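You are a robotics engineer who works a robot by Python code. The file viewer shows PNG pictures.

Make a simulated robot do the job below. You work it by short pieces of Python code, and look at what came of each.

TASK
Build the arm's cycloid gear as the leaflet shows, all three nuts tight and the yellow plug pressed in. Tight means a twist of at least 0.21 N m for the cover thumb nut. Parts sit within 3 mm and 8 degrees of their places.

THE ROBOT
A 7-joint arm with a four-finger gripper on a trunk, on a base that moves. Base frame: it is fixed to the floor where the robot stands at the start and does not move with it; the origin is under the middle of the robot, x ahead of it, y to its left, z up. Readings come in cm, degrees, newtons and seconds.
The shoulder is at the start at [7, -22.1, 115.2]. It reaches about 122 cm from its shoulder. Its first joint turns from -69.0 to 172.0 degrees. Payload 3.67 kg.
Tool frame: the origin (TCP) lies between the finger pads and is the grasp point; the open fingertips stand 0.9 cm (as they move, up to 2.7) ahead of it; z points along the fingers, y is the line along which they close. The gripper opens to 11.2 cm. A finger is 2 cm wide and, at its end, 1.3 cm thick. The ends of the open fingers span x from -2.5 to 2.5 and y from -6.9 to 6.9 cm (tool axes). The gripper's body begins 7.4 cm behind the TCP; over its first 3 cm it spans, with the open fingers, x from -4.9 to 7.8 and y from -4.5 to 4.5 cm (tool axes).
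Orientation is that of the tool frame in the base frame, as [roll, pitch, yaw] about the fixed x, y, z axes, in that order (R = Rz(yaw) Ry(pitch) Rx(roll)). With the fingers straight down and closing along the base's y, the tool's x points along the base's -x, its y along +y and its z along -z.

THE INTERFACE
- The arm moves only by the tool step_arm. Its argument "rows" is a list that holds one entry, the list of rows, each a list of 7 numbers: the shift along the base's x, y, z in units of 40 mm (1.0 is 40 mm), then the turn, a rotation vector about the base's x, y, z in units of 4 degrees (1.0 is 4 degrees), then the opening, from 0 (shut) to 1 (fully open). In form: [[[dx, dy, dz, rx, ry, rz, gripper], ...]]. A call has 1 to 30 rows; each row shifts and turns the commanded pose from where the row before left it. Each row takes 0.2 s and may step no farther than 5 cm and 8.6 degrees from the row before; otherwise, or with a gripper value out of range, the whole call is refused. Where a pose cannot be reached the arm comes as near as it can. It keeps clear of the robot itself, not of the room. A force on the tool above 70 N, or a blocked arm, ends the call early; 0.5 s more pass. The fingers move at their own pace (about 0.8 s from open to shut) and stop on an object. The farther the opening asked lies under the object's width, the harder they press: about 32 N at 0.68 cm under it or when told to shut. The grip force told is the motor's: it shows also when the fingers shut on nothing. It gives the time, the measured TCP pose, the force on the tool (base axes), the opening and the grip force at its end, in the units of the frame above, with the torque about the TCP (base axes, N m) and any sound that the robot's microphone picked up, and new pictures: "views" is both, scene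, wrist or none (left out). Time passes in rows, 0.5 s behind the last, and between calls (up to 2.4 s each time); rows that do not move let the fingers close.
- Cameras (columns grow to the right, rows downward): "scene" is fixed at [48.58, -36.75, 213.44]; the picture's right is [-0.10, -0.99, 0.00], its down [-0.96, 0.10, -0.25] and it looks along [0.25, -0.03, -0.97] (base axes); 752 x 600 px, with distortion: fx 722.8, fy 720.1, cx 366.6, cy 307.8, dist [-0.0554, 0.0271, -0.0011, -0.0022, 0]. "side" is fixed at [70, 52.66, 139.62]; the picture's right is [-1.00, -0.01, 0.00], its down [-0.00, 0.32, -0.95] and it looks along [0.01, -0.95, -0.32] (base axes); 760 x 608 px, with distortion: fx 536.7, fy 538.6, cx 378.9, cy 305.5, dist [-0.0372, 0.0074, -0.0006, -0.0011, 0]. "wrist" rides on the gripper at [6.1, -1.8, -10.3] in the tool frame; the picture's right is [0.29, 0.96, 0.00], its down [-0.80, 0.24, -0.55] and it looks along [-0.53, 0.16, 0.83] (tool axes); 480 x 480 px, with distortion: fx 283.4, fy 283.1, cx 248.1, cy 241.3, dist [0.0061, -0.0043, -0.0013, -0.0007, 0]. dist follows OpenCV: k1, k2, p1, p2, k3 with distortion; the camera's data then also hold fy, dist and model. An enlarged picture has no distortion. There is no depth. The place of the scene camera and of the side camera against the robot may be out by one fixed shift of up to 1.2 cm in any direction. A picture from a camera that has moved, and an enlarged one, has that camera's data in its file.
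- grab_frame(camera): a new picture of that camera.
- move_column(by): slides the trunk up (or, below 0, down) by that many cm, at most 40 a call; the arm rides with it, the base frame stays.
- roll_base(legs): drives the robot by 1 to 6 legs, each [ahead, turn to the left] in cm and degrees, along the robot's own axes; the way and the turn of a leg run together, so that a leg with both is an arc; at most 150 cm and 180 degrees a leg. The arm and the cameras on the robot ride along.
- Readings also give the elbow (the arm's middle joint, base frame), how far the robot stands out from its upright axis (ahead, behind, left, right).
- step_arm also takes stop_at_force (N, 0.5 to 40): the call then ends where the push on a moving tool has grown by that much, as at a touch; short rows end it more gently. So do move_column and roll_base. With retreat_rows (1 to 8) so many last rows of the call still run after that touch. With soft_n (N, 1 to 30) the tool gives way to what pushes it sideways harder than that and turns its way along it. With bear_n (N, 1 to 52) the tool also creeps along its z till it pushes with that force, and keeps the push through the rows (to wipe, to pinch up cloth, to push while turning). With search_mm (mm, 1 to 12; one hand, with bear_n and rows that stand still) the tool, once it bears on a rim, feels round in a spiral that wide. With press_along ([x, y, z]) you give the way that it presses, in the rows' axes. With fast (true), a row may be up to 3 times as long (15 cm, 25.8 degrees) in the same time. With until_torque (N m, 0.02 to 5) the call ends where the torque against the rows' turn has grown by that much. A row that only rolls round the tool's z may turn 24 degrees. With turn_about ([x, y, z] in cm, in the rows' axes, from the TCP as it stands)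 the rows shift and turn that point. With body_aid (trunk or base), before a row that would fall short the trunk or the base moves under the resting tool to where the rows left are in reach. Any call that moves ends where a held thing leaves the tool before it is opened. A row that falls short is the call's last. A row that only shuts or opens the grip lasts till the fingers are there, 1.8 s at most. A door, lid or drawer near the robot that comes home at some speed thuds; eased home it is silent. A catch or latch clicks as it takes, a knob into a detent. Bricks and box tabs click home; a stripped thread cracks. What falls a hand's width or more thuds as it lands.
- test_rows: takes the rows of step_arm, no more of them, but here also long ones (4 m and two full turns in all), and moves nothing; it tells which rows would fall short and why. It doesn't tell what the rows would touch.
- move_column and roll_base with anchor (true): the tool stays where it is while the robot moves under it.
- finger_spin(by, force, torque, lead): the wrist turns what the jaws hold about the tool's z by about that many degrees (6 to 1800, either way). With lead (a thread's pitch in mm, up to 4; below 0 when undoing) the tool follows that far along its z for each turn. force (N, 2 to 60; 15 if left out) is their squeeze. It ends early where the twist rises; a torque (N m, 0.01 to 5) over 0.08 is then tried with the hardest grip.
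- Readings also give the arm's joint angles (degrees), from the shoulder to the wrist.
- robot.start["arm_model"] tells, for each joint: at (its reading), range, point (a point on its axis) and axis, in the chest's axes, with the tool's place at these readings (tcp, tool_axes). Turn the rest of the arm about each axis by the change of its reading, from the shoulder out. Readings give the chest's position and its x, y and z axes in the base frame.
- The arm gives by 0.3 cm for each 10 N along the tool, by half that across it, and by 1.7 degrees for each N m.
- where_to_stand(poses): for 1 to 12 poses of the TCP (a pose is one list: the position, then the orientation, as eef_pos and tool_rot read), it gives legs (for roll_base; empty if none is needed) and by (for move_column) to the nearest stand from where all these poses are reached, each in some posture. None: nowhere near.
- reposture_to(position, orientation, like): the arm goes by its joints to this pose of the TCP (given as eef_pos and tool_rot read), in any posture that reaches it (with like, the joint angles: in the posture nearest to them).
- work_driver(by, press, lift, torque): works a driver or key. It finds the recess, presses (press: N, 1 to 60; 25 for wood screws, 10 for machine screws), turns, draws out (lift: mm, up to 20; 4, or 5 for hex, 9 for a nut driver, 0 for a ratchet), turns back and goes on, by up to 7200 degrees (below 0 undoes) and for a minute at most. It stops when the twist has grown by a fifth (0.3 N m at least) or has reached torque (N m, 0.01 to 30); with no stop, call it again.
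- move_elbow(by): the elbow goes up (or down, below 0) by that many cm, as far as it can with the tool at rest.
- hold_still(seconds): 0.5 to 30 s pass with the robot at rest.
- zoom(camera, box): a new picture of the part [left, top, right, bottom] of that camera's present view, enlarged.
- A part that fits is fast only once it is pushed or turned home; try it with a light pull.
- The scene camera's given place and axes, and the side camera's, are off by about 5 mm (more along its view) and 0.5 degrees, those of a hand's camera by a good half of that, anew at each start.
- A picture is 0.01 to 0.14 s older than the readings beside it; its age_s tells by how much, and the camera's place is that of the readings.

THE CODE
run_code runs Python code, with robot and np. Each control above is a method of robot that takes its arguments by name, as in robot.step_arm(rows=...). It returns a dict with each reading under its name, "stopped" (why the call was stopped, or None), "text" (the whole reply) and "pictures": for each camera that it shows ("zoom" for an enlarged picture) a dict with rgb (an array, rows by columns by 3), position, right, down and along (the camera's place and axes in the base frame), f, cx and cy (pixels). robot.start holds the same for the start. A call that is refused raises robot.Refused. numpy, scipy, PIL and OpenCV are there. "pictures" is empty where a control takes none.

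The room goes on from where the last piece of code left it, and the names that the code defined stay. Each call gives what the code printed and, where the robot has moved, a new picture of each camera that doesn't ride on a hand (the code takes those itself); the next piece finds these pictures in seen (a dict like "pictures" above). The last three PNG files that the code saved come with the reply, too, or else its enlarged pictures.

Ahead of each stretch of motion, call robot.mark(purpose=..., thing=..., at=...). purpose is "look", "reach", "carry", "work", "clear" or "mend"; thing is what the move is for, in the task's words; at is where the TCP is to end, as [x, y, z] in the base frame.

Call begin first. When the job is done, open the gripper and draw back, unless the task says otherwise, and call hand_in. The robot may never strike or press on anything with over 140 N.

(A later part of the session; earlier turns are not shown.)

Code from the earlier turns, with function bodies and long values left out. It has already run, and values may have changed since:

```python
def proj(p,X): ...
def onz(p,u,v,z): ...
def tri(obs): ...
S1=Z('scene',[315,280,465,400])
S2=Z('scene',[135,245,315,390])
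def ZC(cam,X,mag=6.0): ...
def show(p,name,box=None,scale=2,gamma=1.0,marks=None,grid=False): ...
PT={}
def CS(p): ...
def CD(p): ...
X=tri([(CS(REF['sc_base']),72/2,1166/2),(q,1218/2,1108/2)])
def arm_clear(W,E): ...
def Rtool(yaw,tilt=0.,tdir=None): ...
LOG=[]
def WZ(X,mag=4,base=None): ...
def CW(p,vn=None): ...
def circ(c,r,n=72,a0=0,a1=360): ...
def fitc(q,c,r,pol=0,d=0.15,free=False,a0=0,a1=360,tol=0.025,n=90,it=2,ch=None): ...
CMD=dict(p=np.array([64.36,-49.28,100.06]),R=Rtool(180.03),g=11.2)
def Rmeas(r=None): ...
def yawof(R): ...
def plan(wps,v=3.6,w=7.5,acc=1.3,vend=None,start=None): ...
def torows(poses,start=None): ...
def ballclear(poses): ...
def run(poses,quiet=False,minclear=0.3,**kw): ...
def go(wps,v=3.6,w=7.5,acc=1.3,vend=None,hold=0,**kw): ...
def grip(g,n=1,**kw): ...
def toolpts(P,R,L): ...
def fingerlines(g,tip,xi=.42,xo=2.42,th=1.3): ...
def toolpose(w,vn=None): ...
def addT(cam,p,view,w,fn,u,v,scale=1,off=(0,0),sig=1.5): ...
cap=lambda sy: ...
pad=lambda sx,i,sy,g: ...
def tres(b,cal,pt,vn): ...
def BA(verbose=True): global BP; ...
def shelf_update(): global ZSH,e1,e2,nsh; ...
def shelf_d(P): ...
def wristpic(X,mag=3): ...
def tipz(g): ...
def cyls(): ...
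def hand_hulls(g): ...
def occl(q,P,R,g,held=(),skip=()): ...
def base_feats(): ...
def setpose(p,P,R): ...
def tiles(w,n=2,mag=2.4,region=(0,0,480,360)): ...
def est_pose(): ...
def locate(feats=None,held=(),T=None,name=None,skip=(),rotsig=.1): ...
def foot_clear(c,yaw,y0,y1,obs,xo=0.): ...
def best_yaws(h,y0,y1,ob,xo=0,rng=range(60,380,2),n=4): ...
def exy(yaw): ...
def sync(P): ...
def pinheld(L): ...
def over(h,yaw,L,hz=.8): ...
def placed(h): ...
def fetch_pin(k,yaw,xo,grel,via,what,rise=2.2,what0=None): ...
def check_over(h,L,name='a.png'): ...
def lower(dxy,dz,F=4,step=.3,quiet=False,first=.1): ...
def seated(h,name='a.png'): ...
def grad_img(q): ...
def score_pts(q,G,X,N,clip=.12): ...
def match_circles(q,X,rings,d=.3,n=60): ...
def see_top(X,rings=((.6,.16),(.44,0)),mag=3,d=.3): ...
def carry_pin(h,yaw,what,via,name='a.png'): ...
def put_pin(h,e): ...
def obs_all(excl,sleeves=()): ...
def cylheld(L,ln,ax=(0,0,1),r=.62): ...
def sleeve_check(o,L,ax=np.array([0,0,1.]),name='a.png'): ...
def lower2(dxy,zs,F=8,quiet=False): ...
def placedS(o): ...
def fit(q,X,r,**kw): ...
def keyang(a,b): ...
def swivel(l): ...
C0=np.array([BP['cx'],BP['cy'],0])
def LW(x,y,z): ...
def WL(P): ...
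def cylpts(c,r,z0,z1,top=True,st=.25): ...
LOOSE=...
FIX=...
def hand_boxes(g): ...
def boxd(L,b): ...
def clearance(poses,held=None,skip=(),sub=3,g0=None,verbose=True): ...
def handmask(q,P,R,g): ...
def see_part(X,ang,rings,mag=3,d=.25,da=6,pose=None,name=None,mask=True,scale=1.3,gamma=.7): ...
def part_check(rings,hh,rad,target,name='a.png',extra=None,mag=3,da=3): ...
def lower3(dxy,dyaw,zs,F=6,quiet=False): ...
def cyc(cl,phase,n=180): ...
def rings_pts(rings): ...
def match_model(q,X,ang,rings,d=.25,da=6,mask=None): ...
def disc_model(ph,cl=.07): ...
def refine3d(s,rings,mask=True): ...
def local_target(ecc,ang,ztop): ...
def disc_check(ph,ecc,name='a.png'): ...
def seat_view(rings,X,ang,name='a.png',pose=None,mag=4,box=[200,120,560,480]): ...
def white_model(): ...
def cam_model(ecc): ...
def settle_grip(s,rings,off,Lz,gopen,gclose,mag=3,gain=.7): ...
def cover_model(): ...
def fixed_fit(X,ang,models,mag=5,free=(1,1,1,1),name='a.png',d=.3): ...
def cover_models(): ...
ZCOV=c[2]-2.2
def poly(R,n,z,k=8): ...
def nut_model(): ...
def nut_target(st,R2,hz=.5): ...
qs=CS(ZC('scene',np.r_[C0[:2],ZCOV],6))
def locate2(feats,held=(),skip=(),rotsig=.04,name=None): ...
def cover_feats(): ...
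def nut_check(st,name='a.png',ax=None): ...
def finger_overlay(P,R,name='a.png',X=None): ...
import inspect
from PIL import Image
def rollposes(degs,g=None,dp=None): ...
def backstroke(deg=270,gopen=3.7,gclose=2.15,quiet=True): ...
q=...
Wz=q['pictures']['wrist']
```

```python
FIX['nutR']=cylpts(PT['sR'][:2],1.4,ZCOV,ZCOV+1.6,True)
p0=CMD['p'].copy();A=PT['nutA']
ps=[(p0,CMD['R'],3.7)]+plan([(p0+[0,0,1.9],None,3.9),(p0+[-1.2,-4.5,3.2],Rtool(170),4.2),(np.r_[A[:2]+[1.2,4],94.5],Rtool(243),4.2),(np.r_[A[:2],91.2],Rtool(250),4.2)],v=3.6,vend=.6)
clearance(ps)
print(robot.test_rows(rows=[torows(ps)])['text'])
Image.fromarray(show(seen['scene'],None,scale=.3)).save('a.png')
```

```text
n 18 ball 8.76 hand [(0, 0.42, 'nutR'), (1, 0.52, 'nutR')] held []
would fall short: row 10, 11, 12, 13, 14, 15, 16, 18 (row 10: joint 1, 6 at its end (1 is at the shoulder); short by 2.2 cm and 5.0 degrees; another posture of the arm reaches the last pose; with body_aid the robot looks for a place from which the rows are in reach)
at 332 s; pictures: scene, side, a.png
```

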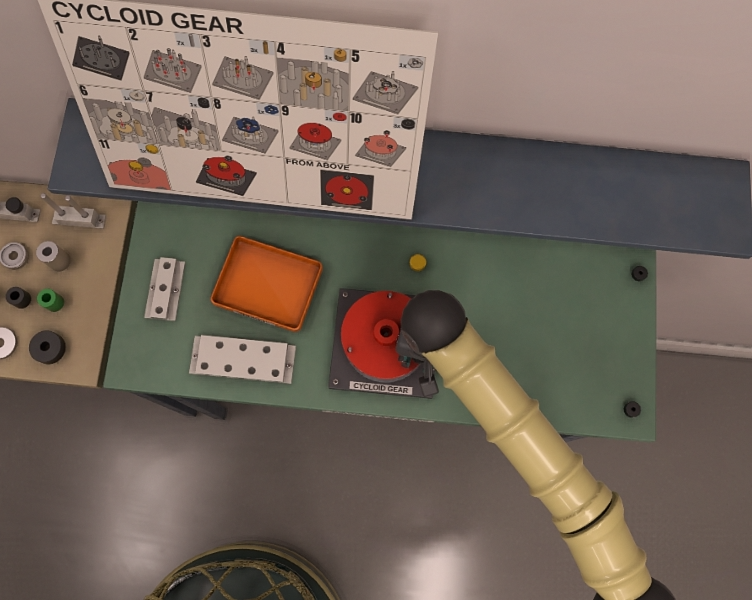

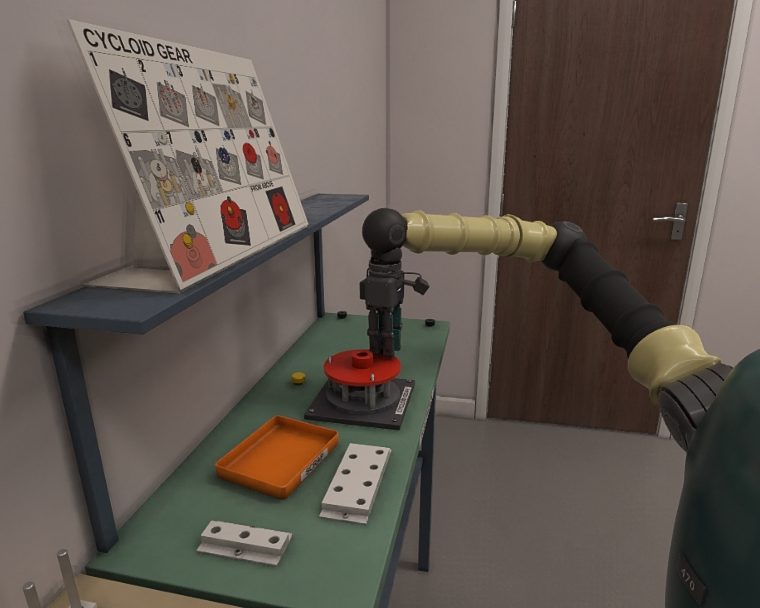

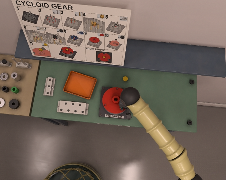

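```python
for l in LOG:
    if l['eef_pos'][1]<-68: print(l['clock'],l['eef_pos'],l['tool_rot'],l['joint angles'],l['elbow'])
print(robot.start['arm_model'])
def pathA(yaw,tilt=0,tdir=0,v=3.6):
    return [(p0,CMD['R'],3.7)]+plan([(p0+[0,0,1.9],None,3.9),(p0+[-1.2,-4.5,3.2],Rtool(157+(yaw-157)*.15),4.2),(np.r_[A[:2]+[1.2,4],94.5],Rtool(157+(yaw-157)*.92,tilt*.9,tdir),4.2),(np.r_[A[:2],91.2],Rtool(yaw,tilt,tdir),4.2),(np.r_[A[:2],89.2],Rtool(yaw,tilt,tdir),4.2)],v=v,vend=.6)
for yaw in (160,200,250,290,320):
    ps=pathA(yaw)
    print(yaw,len(ps),robot.test_rows(rows=[torows(ps)])['text'][:200])
Image.fromarray(show(seen['scene'],None,scale=.3)).save('a.png')
```

```text
157.0 [83.73, -81.78, 90.89] [179.9, 0.0, -130.4] [121.7, 66.7, 63.2, 58.6, -81.6, -98.5, -60.1] [37.74, -68.56, 106.08]
158.8 [83.69, -81.32, 89.98] [179.9, 0.0, -130.4] [121.7, 67.2, 62.8, 60.1, -81.5, -97.9, -59.1] [37.36, -68.95, 105.99]
159.6 [83.72, -81.34, 89.99] [179.9, 0.1, -130.4] [121.7, 67.1, 62.7, 60.0, -81.4, -97.9, -59.1] [37.51, -68.68, 106.02]
173.8 [66.36, -85.2, 89.96] [180.0, 0.0, -160.2] [136.2, 87.7, 63.3, 81.9, -92.4, -109.4, -26.8] [21.59, -73.98, 97.87]
174.7 [66.46, -85.46, 89.0] [179.9, 0.0, -160.3] [135.6, 87.9, 62.7, 81.7, -92.3, -108.2, -27.0] [21.64, -73.62, 97.49]
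175.7 [66.36, -85.29, 88.84] [180.0, 0.1, -160.2] [135.7, 88.1, 62.8, 82.0, -92.4, -108.3, -26.9] [21.58, -73.94, 97.48]
188.2 [86.26, -69.36, 91.16] [179.7, 0.1, -170.3] [123.4, 65.1, 61.7, 70.5, -78.0, -96.8, -7.0] [38.42, -67.8, 107.06]
189.8 [85.94, -69.7, 89.72] [179.6, 0.0, -170.3] [122.9, 65.6, 61.1, 71.0, -78.0, -95.8, -7.1] [38.17, -68.13, 106.6]
191.2 [86.05, -69.59, 89.92] [-179.9, -0.2, -170.3] [123.0, 65.5, 61.0, 71.1, -78.3, -95.8, -6.9] [38.45, -68.27, 106.61]
219.5 [70.16, -70.34, 92.12] [-180.0, 0.0, -162.1] [137.6, 83.4, 59.6, 92.8, -84.1, -106.9, -9.1] [24.25, -73.26, 100.26]
220.9 [70.15, -70.48, 90.13] [179.9, 0.0, -162.1] [137.0, 84.0, 58.8, 94.0, -84.7, -105.5, -8.6] [23.82, -73.62, 99.61]
222.2 [70.07, -70.4, 90.11] [-180.0, 0.0, -162.1] [136.9, 84.1, 58.7, 93.8, -84.7, -105.3, -8.9] [24.24, -73.57, 99.65]
{'at': [168.05, -0.39, -33.77, 113.62, 8.29, -56.87, -37.68], 'range': [[-66.0, 170.0], [-23.0, 147.0], [-147.0, 147.0], [2.0, 144.0], [-164.0, 164.0], [-115.0, 115.0], [-172.0, 172.0]], 'point': [[6.99, -13.57, 0.01], [6.99, -22.1, 0.02], [10.21, -21.99, 15.28], [20.72, -23.77, 50.28], [32.79, -32.42, 44.92], [54.43, -49.14, 27.1], [54.43, -49.14, 21.6]], 'axis': [[0.0, -1.0, 0.0004], [0.9784, -0.0001, -0.2069], [0.2069, 0.0071, 0.9783], [0.5426, 0.8312, -0.1208], [0.663, -0.5122, -0.546], [-0.6113, -0.7914, 0.0001], [0.0005, -0.0005, -1.0]], 'slides': [False, False, False, False, False, False, False], 'tcp': [54.44, -49.15, 4.95], 'tool_axes': [[-1.0, 0.0, -0.0005], [0.0, 1.0, -0.0005], [0.0005, -0.0005, -1.0]]}
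160 17 would fall short: row 9, 10, 11, 12, 13, 14 (row 9: joint 1, 6 at its end (1 is at the shoulder); short by 3.1 cm and 0.0 degrees; another posture of the arm reaches the last pose; with body_aid the r
200 17 would fall short: row 9, 10, 11, 12, 13, 14 (row 9: joint 1, 6 at its end (1 is at the shoulder); short by 3.1 cm and 3.0 degrees; another posture of the arm reaches the last pose; with body_aid the r
250 18 would fall short: row 10, 11, 12, 13, 14, 15 (row 10: joint 1, 6 at its end (1 is at the shoulder); short by 3.0 cm and 7.0 degrees; another posture of the arm reaches the last pose; with body_aid the
290 23 would fall short: row 13, 14, 15, 16, 17, 18, 19, 20 (row 13: joint 1, 6 at its end (1 is at the shoulder); short by 1.2 cm and 4.0 degrees; another posture of the arm reaches the last pose; with body
320 27 would fall short: row 15, 16, 17, 18, 19, 20, 21, 22, 23, 24 (row 15: joint 1, 6 at its end (1 is at the shoulder); short by 0.4 cm and 1.0 degrees; another posture of the arm reaches the last pose; w
at 332 s; pictures: scene, side, a.png
```

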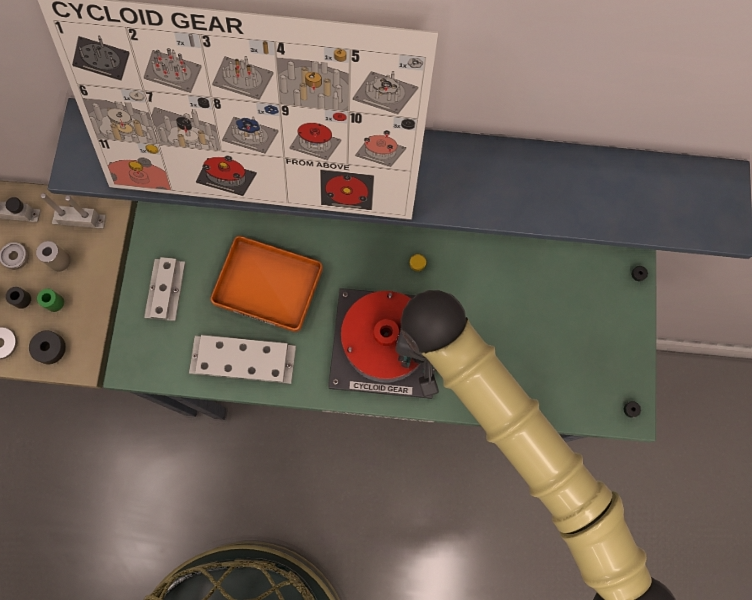

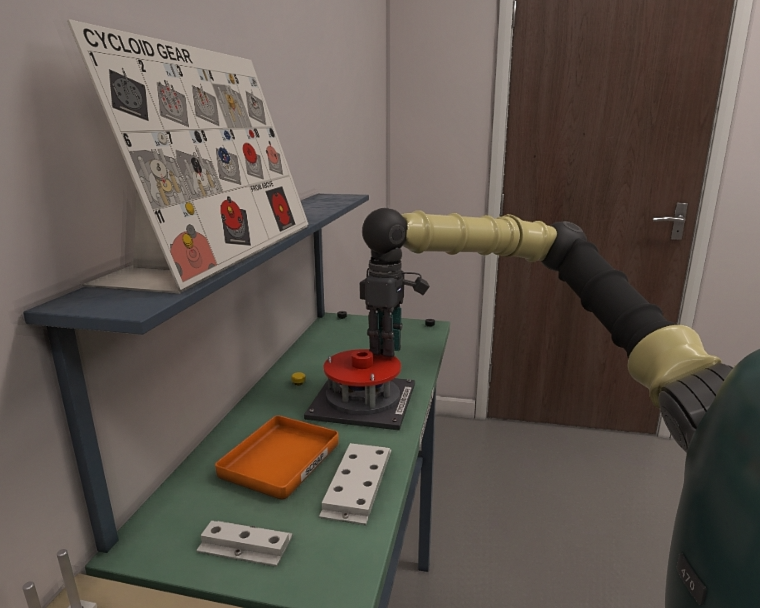

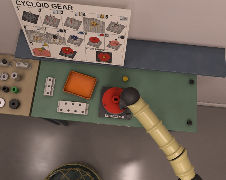

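```python
def pathA(yaw,tl=0,bx=0,zm=93.,v=3.6):
    f=lambda a:157+(yaw-157)*a
    return [(p0,CMD['R'],3.7)]+plan([(p0+[0,0,1.9],None,3.9),(p0+[0,-4.5,2.2],Rtool(f(.13),tl*.3,130),4.2),(np.r_[67+bx,-66,zm+1.5],Rtool(f(.55),tl,130),4.2),(np.r_[A[:2]+[1.8,3],zm],Rtool(f(.93),tl*.3,130),4.2),(np.r_[A[:2],91.2],Rtool(yaw),4.2)],v=v,vend=.6)
for yaw in (200,250,290):
  for tl,bx,zm in((0,0,92.5),(0,3,92.5),(8,0,92.5),(14,0,92.5)):
    ps=pathA(yaw,tl,bx,zm);ps2=ps+[(ps[-1][0]-[0,0,z],ps[-1][1],4.2) for z in (.7,1.4,2)]
    print(yaw,tl,bx,len(ps),robot.test_rows(rows=[torows(ps2)])['text'][:160])
Image.fromarray(show(seen['scene'],None,scale=.3)).save('a.png')
```

```text
200 0 0 16 every row is in reach
200 0 3 17 every row is in reach
200 8 0 16 every row is in reach
200 14 0 16 every row is in reach
250 0 0 18 every row is in reach
250 0 3 18 every row is in reach
250 8 0 18 every row is in reach
250 14 0 18 every row is in reach
290 0 0 23 every row is in reach
290 0 3 23 every row is in reach
290 8 0 23 every row is in reach
290 14 0 23 every row is in reach
at 332 s; pictures: scene, side, a.png
```

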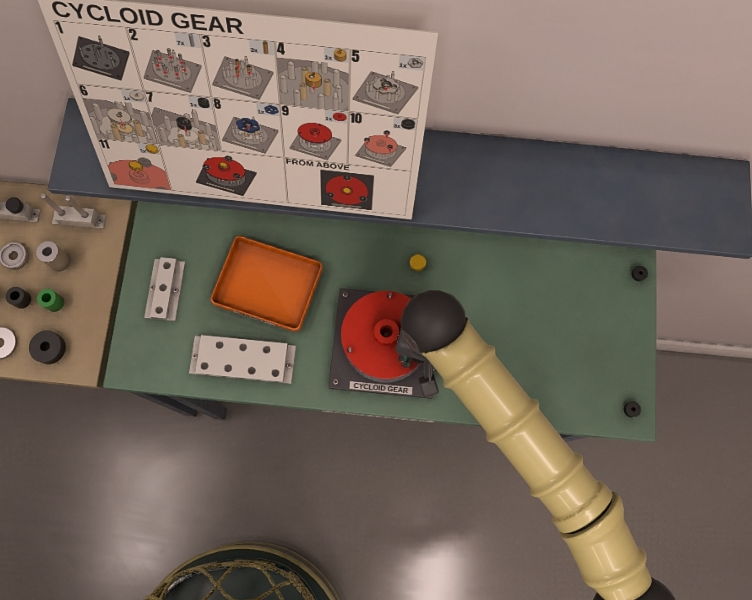

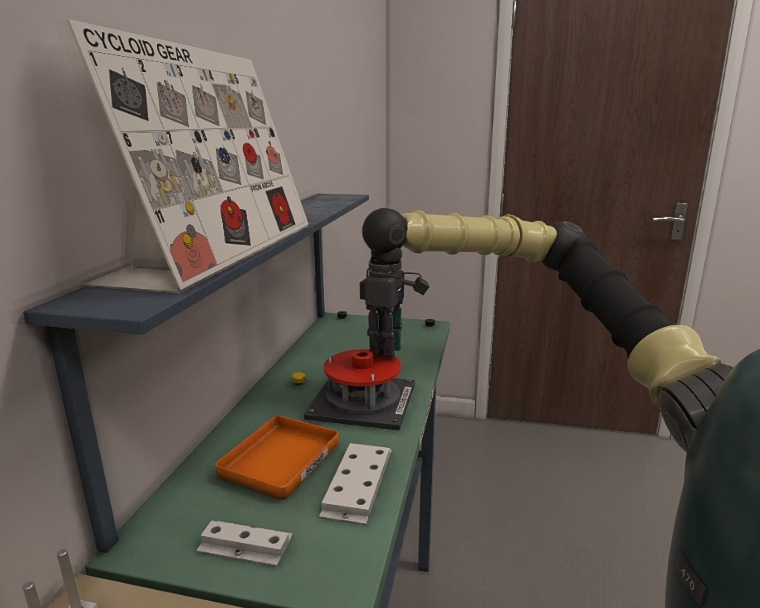

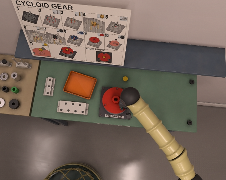

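```python
ps=pathA(250,4,1,92.5);clearance(ps)
robot.mark(purpose='clear',thing='the first thumb nut',at=[float(x) for x in ps[2][0]])
run(ps[:1],quiet=True)
robot.mark(purpose='reach',thing='the second thumb nut',at=[57.0,-84.72,89.2])
run(ps[1:])
s=see_part(A,250-255,nut_model(),mag=4,d=.4,da=15,name='a.png',gamma=.55)
```

```text
n 18 ball 7.57 hand [(0, 0.42, 'nutR'), (1, 0.52, 'nutR')] held []
t 337.0 pos [57.01, -84.52, 91.13] rot [-179.8, 0.1, -109.7] F [0.1, 0.5, -0.2] T [-0.01, -0.01, -0.03] gap 4.28 gf 0.1 elb [14.53, -74.48, 93.42] j [125.9, 97.2, 81.3, 92.0, -95.0, -116.7, -76.8] stop None
    ["joints allow a turn about the tool's z of: [250.0, -90.0]"]
    meas-cmd [ 0.006  0.204 -0.07 ] [ 0.026 -0.222  0.3  ]
seen [0.386 0.279 0.   ] ang -20.00 (-15.00) score 0.008 in tool [-0.226 -0.249  3.702] rel yaw -270.30
at 337 s; pictures: scene, side, a.png
```

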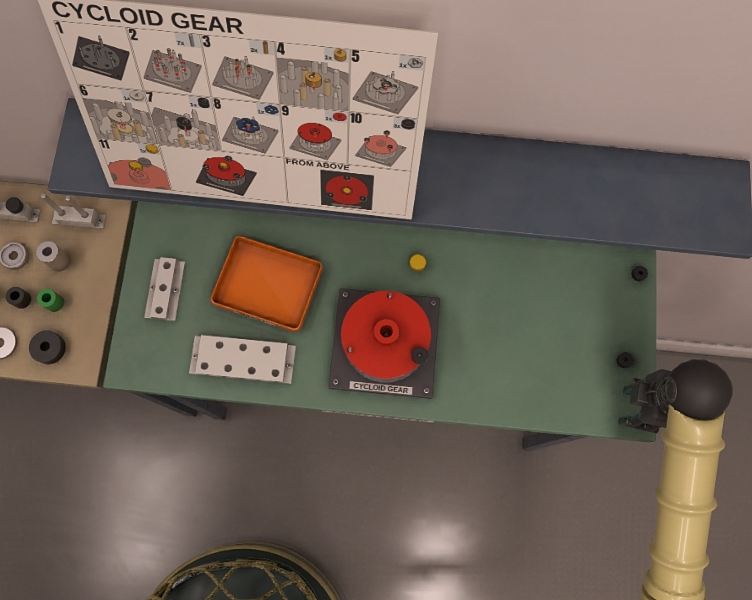

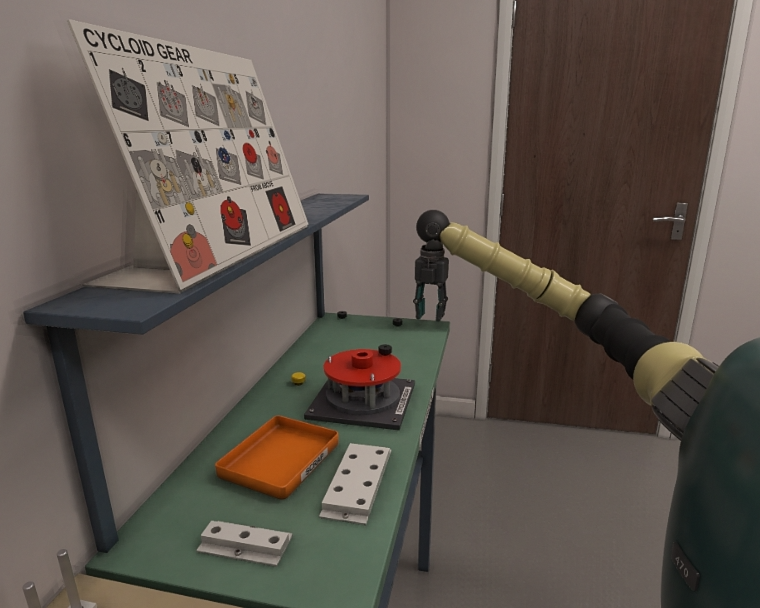

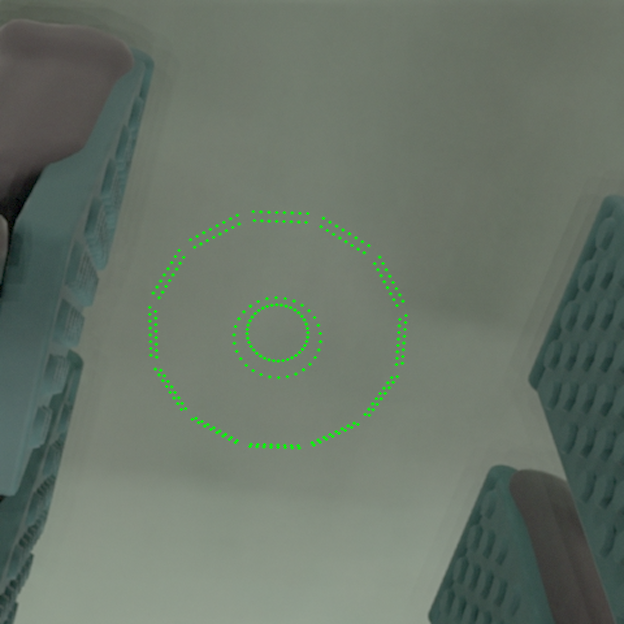

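```python
print(LOG[-1]['text'])
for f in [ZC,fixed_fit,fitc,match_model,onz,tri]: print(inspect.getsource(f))
qs=CS(seen['scene']);X=onz(qs,np.array([[625.5,359.5]]),87.5);print(X)
X=np.array(X).reshape(-1)[:3]
S1=ZC('scene',X);S2=ZC('side',X-[0,0,.8]);Wz=robot.grab_frame(camera='wrist')['pictures']['wrist']
Image.fromarray(np.hstack([show(S1,None,box=[256,180,496,420],scale=2,gamma=.6),show(S2,None,box=[260,180,500,420],scale=2,gamma=.6),show(Wz,None,scale=1,gamma=.6)])).save('a.png')
```

```text
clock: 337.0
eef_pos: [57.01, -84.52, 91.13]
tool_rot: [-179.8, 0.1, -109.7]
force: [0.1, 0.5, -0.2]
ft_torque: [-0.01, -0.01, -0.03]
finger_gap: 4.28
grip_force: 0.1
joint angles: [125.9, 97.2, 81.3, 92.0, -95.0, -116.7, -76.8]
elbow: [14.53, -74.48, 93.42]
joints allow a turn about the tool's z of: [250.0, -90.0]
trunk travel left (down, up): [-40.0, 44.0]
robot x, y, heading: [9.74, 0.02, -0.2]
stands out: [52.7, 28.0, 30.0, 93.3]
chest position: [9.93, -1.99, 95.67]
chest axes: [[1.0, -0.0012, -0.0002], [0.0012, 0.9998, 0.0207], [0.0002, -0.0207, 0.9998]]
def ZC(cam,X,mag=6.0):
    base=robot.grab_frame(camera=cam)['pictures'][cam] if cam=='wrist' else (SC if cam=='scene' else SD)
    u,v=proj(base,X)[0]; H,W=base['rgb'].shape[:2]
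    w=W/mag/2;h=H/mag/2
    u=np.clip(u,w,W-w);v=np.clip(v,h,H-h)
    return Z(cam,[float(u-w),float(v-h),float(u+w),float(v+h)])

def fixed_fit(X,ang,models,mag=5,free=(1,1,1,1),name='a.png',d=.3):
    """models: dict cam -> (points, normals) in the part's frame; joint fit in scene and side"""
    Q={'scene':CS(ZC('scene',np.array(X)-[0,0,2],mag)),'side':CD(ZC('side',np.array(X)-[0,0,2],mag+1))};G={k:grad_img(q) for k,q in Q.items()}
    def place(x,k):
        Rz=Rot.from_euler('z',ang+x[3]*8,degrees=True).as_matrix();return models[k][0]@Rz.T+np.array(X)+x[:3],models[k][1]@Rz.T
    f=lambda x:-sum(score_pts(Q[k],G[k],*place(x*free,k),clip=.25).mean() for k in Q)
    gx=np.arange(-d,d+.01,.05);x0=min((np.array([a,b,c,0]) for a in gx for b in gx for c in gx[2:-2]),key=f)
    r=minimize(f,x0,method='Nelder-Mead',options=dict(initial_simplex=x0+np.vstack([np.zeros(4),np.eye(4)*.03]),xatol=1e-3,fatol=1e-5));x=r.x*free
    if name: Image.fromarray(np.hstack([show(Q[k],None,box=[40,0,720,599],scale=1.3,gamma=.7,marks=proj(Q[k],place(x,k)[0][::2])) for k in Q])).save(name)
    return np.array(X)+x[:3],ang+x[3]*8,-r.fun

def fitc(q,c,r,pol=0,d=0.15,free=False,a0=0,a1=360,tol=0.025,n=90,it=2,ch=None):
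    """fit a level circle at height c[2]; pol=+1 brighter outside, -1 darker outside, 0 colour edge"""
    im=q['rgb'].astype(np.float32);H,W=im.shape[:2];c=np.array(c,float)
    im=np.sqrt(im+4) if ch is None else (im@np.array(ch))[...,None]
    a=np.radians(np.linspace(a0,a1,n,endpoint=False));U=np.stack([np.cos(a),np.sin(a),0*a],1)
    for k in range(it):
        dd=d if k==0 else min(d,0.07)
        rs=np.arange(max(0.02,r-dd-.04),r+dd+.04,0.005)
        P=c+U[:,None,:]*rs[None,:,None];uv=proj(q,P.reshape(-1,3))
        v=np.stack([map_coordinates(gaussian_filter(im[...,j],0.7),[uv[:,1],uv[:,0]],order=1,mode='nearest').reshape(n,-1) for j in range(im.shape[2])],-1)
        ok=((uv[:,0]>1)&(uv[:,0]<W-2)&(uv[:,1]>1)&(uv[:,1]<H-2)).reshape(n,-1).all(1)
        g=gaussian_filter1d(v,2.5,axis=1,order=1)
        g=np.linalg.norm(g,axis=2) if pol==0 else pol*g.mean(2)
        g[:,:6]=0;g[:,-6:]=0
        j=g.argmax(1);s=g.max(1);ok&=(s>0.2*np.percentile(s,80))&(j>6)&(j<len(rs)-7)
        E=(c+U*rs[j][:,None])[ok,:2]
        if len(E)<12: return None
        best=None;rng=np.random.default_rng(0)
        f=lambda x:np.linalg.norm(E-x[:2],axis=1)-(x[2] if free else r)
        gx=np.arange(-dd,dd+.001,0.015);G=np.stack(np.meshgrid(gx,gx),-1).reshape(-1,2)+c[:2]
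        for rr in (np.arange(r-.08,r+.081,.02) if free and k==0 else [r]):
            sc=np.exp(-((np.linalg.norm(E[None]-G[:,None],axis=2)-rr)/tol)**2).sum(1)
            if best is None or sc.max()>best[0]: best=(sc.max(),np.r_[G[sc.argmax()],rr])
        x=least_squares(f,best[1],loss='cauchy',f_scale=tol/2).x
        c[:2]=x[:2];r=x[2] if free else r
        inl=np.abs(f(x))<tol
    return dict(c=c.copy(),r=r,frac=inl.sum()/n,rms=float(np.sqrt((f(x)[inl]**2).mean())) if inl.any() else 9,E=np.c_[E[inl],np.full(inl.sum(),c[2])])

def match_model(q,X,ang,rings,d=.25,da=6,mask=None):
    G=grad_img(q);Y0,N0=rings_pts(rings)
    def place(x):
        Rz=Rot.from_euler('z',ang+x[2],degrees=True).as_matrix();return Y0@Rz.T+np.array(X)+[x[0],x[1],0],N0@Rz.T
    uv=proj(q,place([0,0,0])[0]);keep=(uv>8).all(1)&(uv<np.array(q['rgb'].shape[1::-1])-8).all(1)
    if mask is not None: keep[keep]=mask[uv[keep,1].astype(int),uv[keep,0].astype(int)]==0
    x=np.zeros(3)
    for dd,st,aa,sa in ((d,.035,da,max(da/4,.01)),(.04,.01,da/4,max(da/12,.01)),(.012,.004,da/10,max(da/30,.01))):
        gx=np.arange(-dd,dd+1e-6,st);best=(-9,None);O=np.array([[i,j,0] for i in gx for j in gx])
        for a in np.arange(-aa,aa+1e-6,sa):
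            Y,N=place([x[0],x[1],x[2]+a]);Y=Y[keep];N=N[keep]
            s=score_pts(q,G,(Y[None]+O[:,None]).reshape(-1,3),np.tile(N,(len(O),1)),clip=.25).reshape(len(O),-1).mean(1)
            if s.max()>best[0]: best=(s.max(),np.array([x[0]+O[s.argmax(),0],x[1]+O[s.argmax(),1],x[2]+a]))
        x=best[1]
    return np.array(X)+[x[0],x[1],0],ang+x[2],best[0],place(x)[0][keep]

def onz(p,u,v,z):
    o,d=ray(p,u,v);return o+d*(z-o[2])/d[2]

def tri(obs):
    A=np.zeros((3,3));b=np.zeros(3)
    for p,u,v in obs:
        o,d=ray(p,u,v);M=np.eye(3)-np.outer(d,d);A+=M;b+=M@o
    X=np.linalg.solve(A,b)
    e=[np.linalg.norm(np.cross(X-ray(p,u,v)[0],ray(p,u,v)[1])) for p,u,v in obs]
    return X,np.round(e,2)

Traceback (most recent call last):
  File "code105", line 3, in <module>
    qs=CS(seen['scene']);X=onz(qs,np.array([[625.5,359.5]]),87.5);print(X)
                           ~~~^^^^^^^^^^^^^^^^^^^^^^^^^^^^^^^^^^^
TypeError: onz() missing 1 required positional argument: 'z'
at 337 s; pictures: none, as the robot has not moved
```

```python
qs=CS(seen['scene']);X=onz(qs,625.5,359.5,87.5);print(X)
S1=ZC('scene',X);S2=ZC('side',X-[0,0,.8]);Wz=robot.grab_frame(camera='wrist')['pictures']['wrist']
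q1=CS(S1);f1=fitc(q1,X,1.36,pol=1,d=.4);f2=fitc(q1,f1['c'],.42,pol=1,d=.15);print(f1['c'],f1['frac'],f2['c'],f2['frac'])
c,a,sc,Y=match_model(q1,f1['c'],0,nut_model(),.15,15);print(c,a,sc,WL(c))
Image.fromarray(np.hstack([show(S1,None,box=[256,180,496,420],scale=2,gamma=.6,marks=proj(q1,Y[::3])),show(S2,None,box=[260,180,500,420],scale=2,gamma=.6,marks=proj(CD(S2),circ(c,1.38,24))),show(Wz,None,scale=1,gamma=.6)])).save('a.png')
for k in('nutB','plug'):
    q=CS(ZC('scene',PT[k]));f=fitc(q,PT[k],1.36 if k=='nutB' else 1.48,d=.4);print(k,f['c']-PT[k],f['frac'])
```

```text
[ 65.901 -85.056  87.5  ]
[ 65.878 -85.074  87.5  ] 0.7555555555555555 [ 65.887 -85.107  87.5  ] 0.5333333333333333
[ 65.873 -85.079  87.5  ] 12.5 0.15761236581979965 [  0.863 -43.012  87.5  ]
nutB [0.002 0.064 0.   ] 0.6555555555555556
plug [0.032 0.023 0.   ] 0.9111111111111111
at 337 s; pictures: a.png
```

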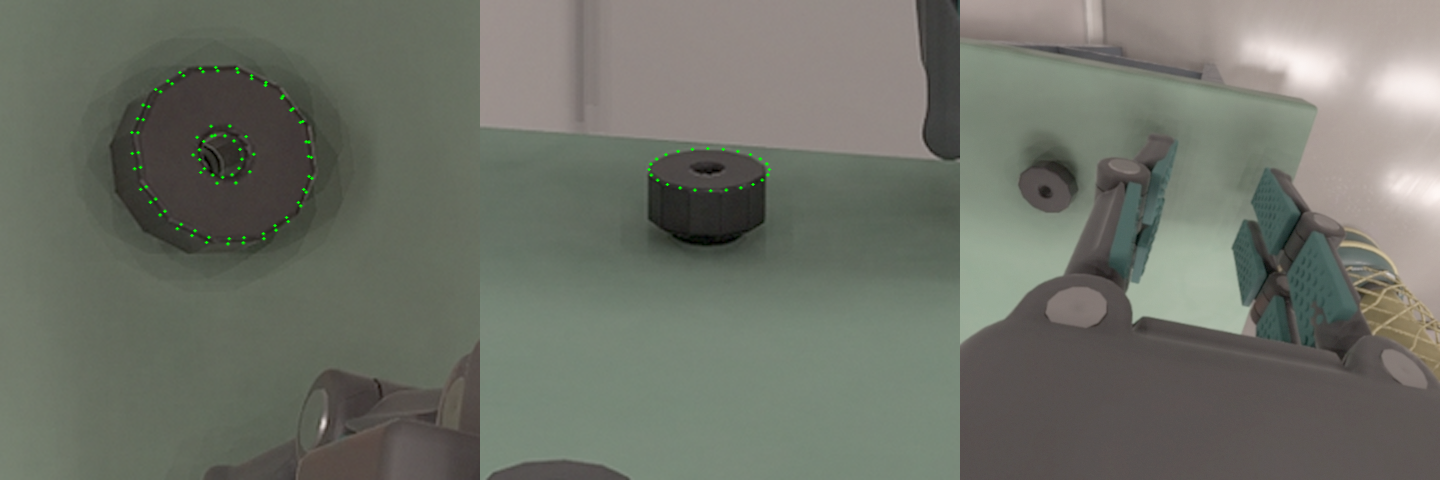

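```python
PT['nutA']=A=np.array([65.878,-85.08,87.5]);LOOSE['nutA']=cylpts(A[:2],1.4,85.9,87.5,True)
ps=plan([(np.r_[61.5,-84.95,91.7],Rtool(259),4.2),(np.r_[A[:2],91.0],Rtool(267.5),4.2)],v=2.6,vend=.6);clearance(ps)
print(robot.test_rows(rows=[torows(ps)])['text'])
robot.mark(purpose='reach',thing='the second thumb nut',at=[65.88,-85.08,89.25])
run(ps)
s=see_part(A,12.5,nut_model(),mag=4,d=.4,da=6,name='a.png',gamma=.55)
```

```text
n 6 ball 6.30 hand [] held []
every row is in reach
t 339.3 pos [65.86, -85.0, 90.86] rot [179.8, 0.1, -92.1] F [-0.1, 0.2, 0.6] T [0.02, 0.04, -0.02] gap 4.28 gf 0.0 elb [21.51, -73.99, 97.64] j [123.8, 88.2, 77.0, 82.1, -93.0, -110.7, -94.9] stop None
    ["joints allow a turn about the tool's z of: [260.0, -70.0]"]
    meas-cmd [-0.018  0.08  -0.14 ] [0.108 0.196 0.4  ]
seen [0.129 0.059 0.   ] ang 11.60 (-0.90) score 0.199 in tool [-0.026 -0.133  3.408] rel yaw -256.24
at 339 s; pictures: scene, side, a.png
```

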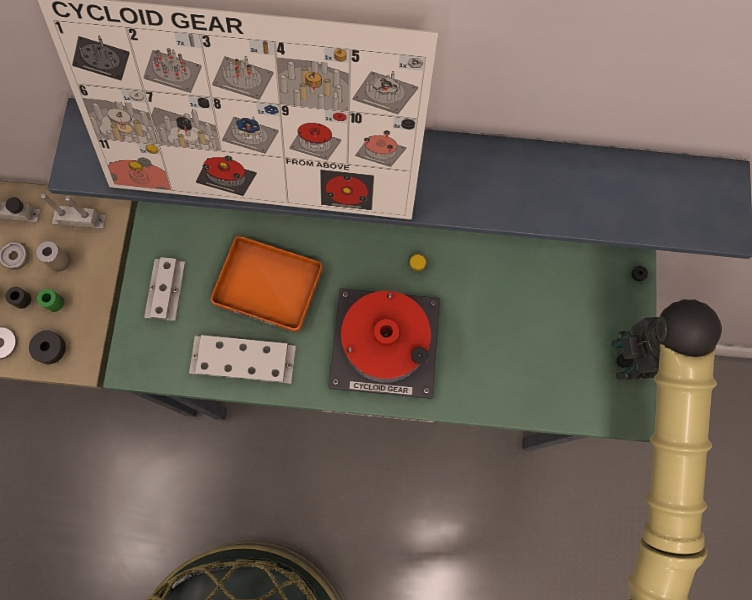

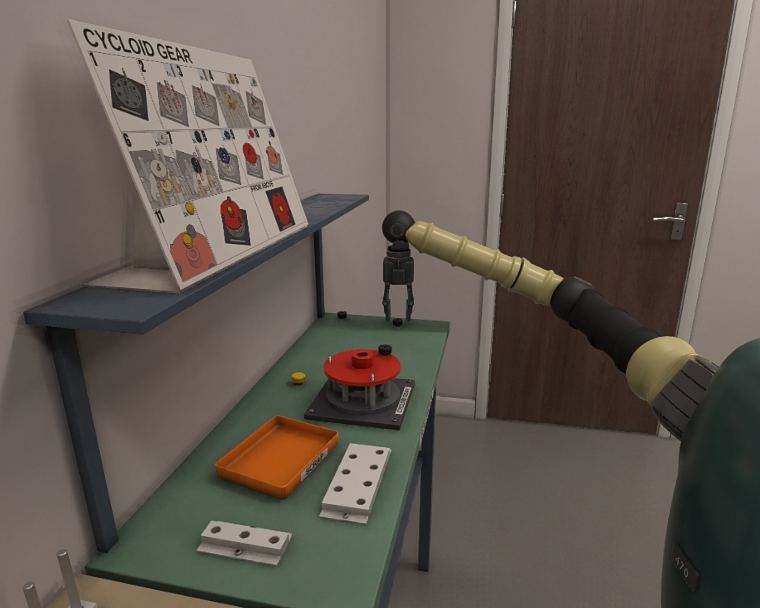

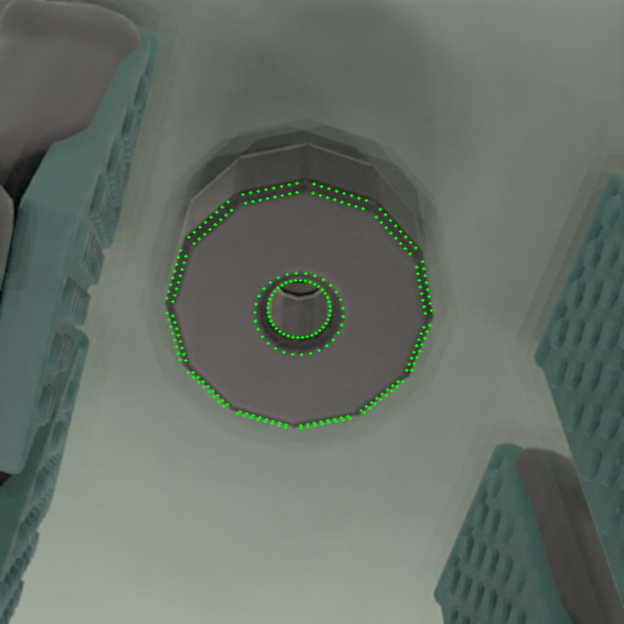

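```python
s,HELD=settle_grip(s,nut_model(),[0,0,0],1.72,3.6,2.15,mag=4)
print(HELD)
show(s['W'],'a.png',scale=1.3,gamma=.55,marks=proj(s['q'],s['Y'][::2]))
```

```text
refined L [-0.06  -0.118  3.486] ang 12.37 score 0.206
seen [-0.02  -0.049  0.   ] ang 12.40 (0.80) score 0.203 in tool [0.02  0.021 1.722] rel yaw -255.47
refined L [-0.004  0.029  1.763] ang 12.21 score 0.208
trim [-0.025 -0.007 -0.023]
t 341.2 pos [65.94, -85.02, 89.27] rot [-180.0, 0.0, -92.3] F [1.5, 0.0, 0.0] T [0.0, 0.0, 0.04] gap 2.53 gf 15.3 elb [21.27, -74.11, 97.0] j [123.2, 88.7, 76.1, 82.7, -92.9, -109.1, -94.6] stop None
    ['mean force: [-0.12, 0.07, 0.34]', "joints allow a turn about the tool's z of: [260.0, -70.0]"]
    meas-cmd [-0.024  0.029 -0.003] [-0.  -0.   0.2]
seen [0.021 0.006 0.   ] ang 14.60 (2.20) score 0.205 in tool [-0.026  0.005  1.752] rel yaw -253.22
refined L [-0.036  0.008  1.771] ang 14.77 score 0.206
{'L': array([-0.031,  0.007,  1.761]), 'rel': np.float64(-253.131382474876)}
at 341 s; pictures: scene, side, a.png
```

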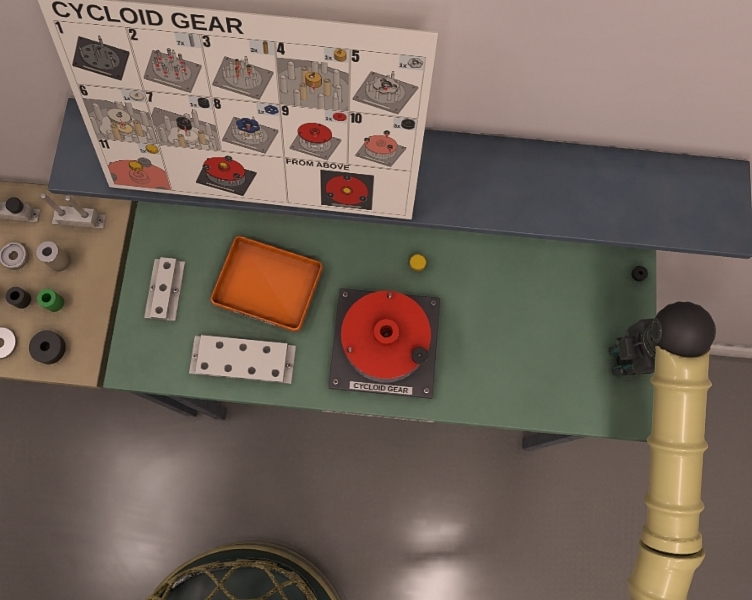

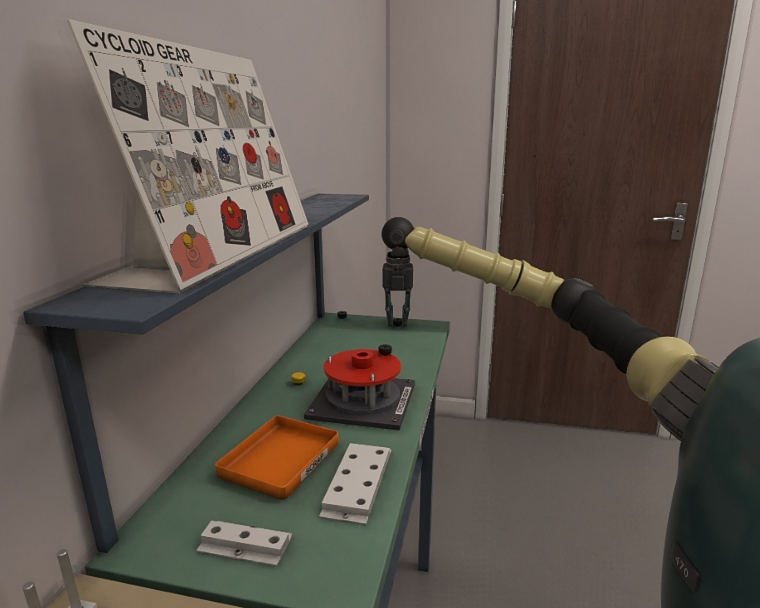

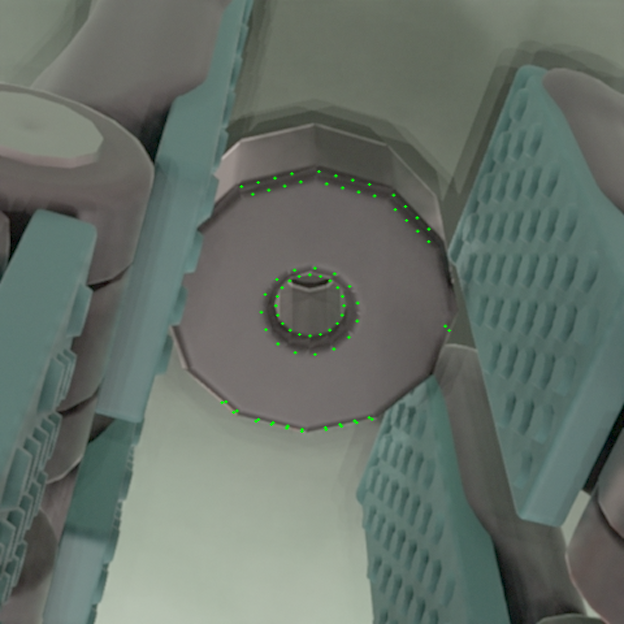

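```python
LOOSE.pop('nutA')
p0=CMD['p'].copy();R2=Rtool(365);T=nut_target('sL',R2,.5)
ps=plan([(p0+[.3,.5,2.2],Rtool(270),None),(np.r_[69.5,-66,96.5],Rtool(305),None),(np.r_[70,-51,101.2],Rtool(337),None),(T+[-.3,-2.5,2.0],Rtool(360),None),(T+[0,0,.6],R2,None),(T,R2,None)],v=3.6,vend=.5)
print(clearance(ps,held=(HELD['L'],1.4,1.6),g0=2.55));t=robot.test_rows(rows=[torows(ps)])['text'];print(t)
if t.startswith('every'):
    robot.mark(purpose='carry',thing='the second thumb nut',at=[float(x) for x in T-[0,0,1.3]])
    run(ps)
    e,s=nut_check('sL')
```

```text
n 18 ball 4.45 hand [] held [(17, 0.5, 'post4')]
(1.58, 0.5)
every row is in reach
t 345.3 pos [71.93, -36.32, 98.91] rot [-179.8, 0.1, 5.4] F [-0.8, -0.3, -0.5] T [-0.02, 0.03, -0.02] gap 2.53 gf 15.2 elb [38.26, -68.0, 108.04] j [121.8, 65.6, 81.7, 111.6, -69.7, -104.3, -137.9] stop None
    ["joints allow a turn about the tool's z of: [360.0, -30.0]"]
    meas-cmd [ 0.112  0.113 -0.082] [0.19  0.118 0.4  ]
locate: P [ 71.769 -36.453  98.841] P-cmd [-0.048 -0.02  -0.151] x [-0.217 -0.118 -0.14  -0.227  0.001 -0.   ] inl [78  8 24] out 34 rms 0.015
seen [-0.005  0.001  0.   ] ang -247.53 (0.10) score 0.219 in tool [-0.036  0.005  1.761] rel yaw -253.03
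nut bottom - stud top [-0.062 -0.021  0.35 ]
at 345 s; pictures: scene, side, a.png
```

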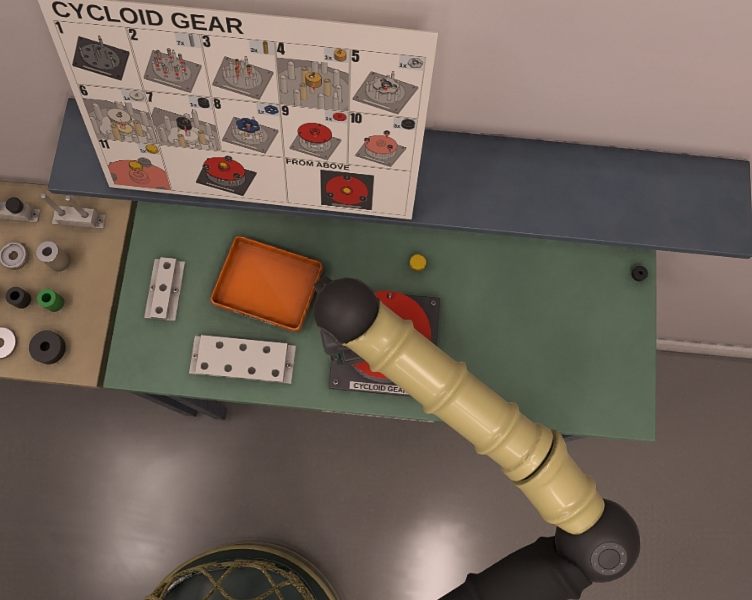

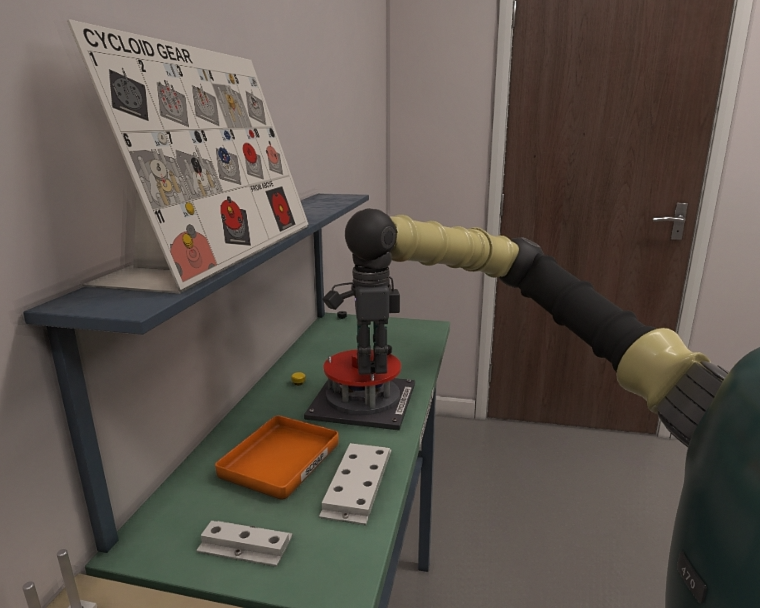

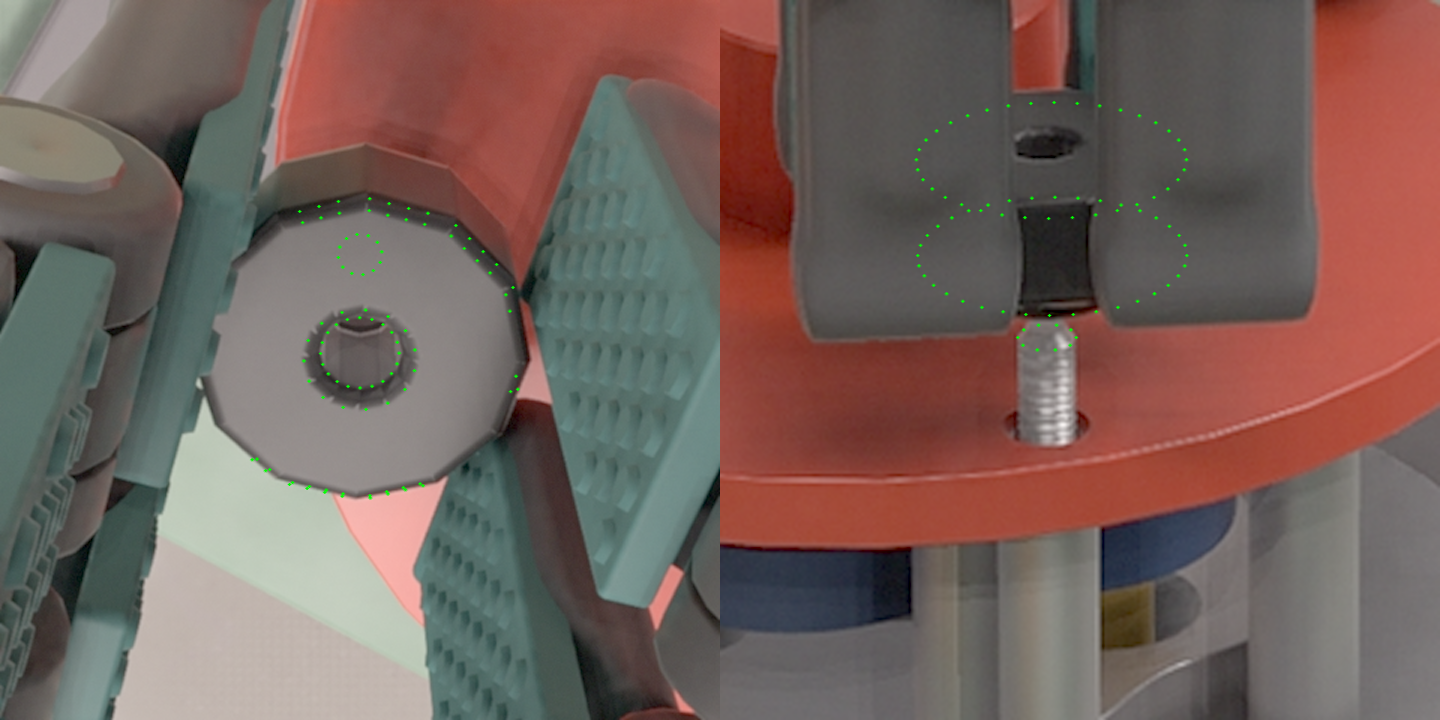

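```python
for rs in (.04,.02,.1):
    P,R=locate2(cover_feats(),held=cylheld(HELD['L'],1.6,r=1.5),skip=[C0],rotsig=rs)
    print(P+R@(HELD['L']+[0,0,1.6])-PT['sL'])
w,P0,R0=est_pose();q=CW(setpose(w,P,R))
Y=np.vstack([circ(c,r,n//3) for c,r,pol,n in cover_feats()]+[circ(PT['sF'],.2,6)])
show(w,'a.png',scale=2.4,gamma=.7,marks=proj(q,Y))
```

```text
locate: P [ 71.769 -36.452  98.842] P-cmd [-0.049 -0.019 -0.149] x [-0.217 -0.118 -0.138 -0.224  0.001 -0.   ] inl [78  8 26] out 31 rms 0.015
[-0.065 -0.023  0.351]
locate: P [ 71.763 -36.458  98.898] P-cmd [-0.054 -0.025 -0.093] x [-0.222 -0.123 -0.082 -0.005  0.001 -0.   ] inl [80  7 21] out 36 rms 0.016
[-0.07  -0.016  0.407]
locate: P [ 71.773 -36.454  98.827] P-cmd [-0.045 -0.021 -0.164] x [-0.213 -0.119 -0.153 -0.272  0.003 -0.002] inl [81  7 28] out 26 rms 0.015
[-0.061 -0.028  0.336]
at 345 s; pictures: a.png
```

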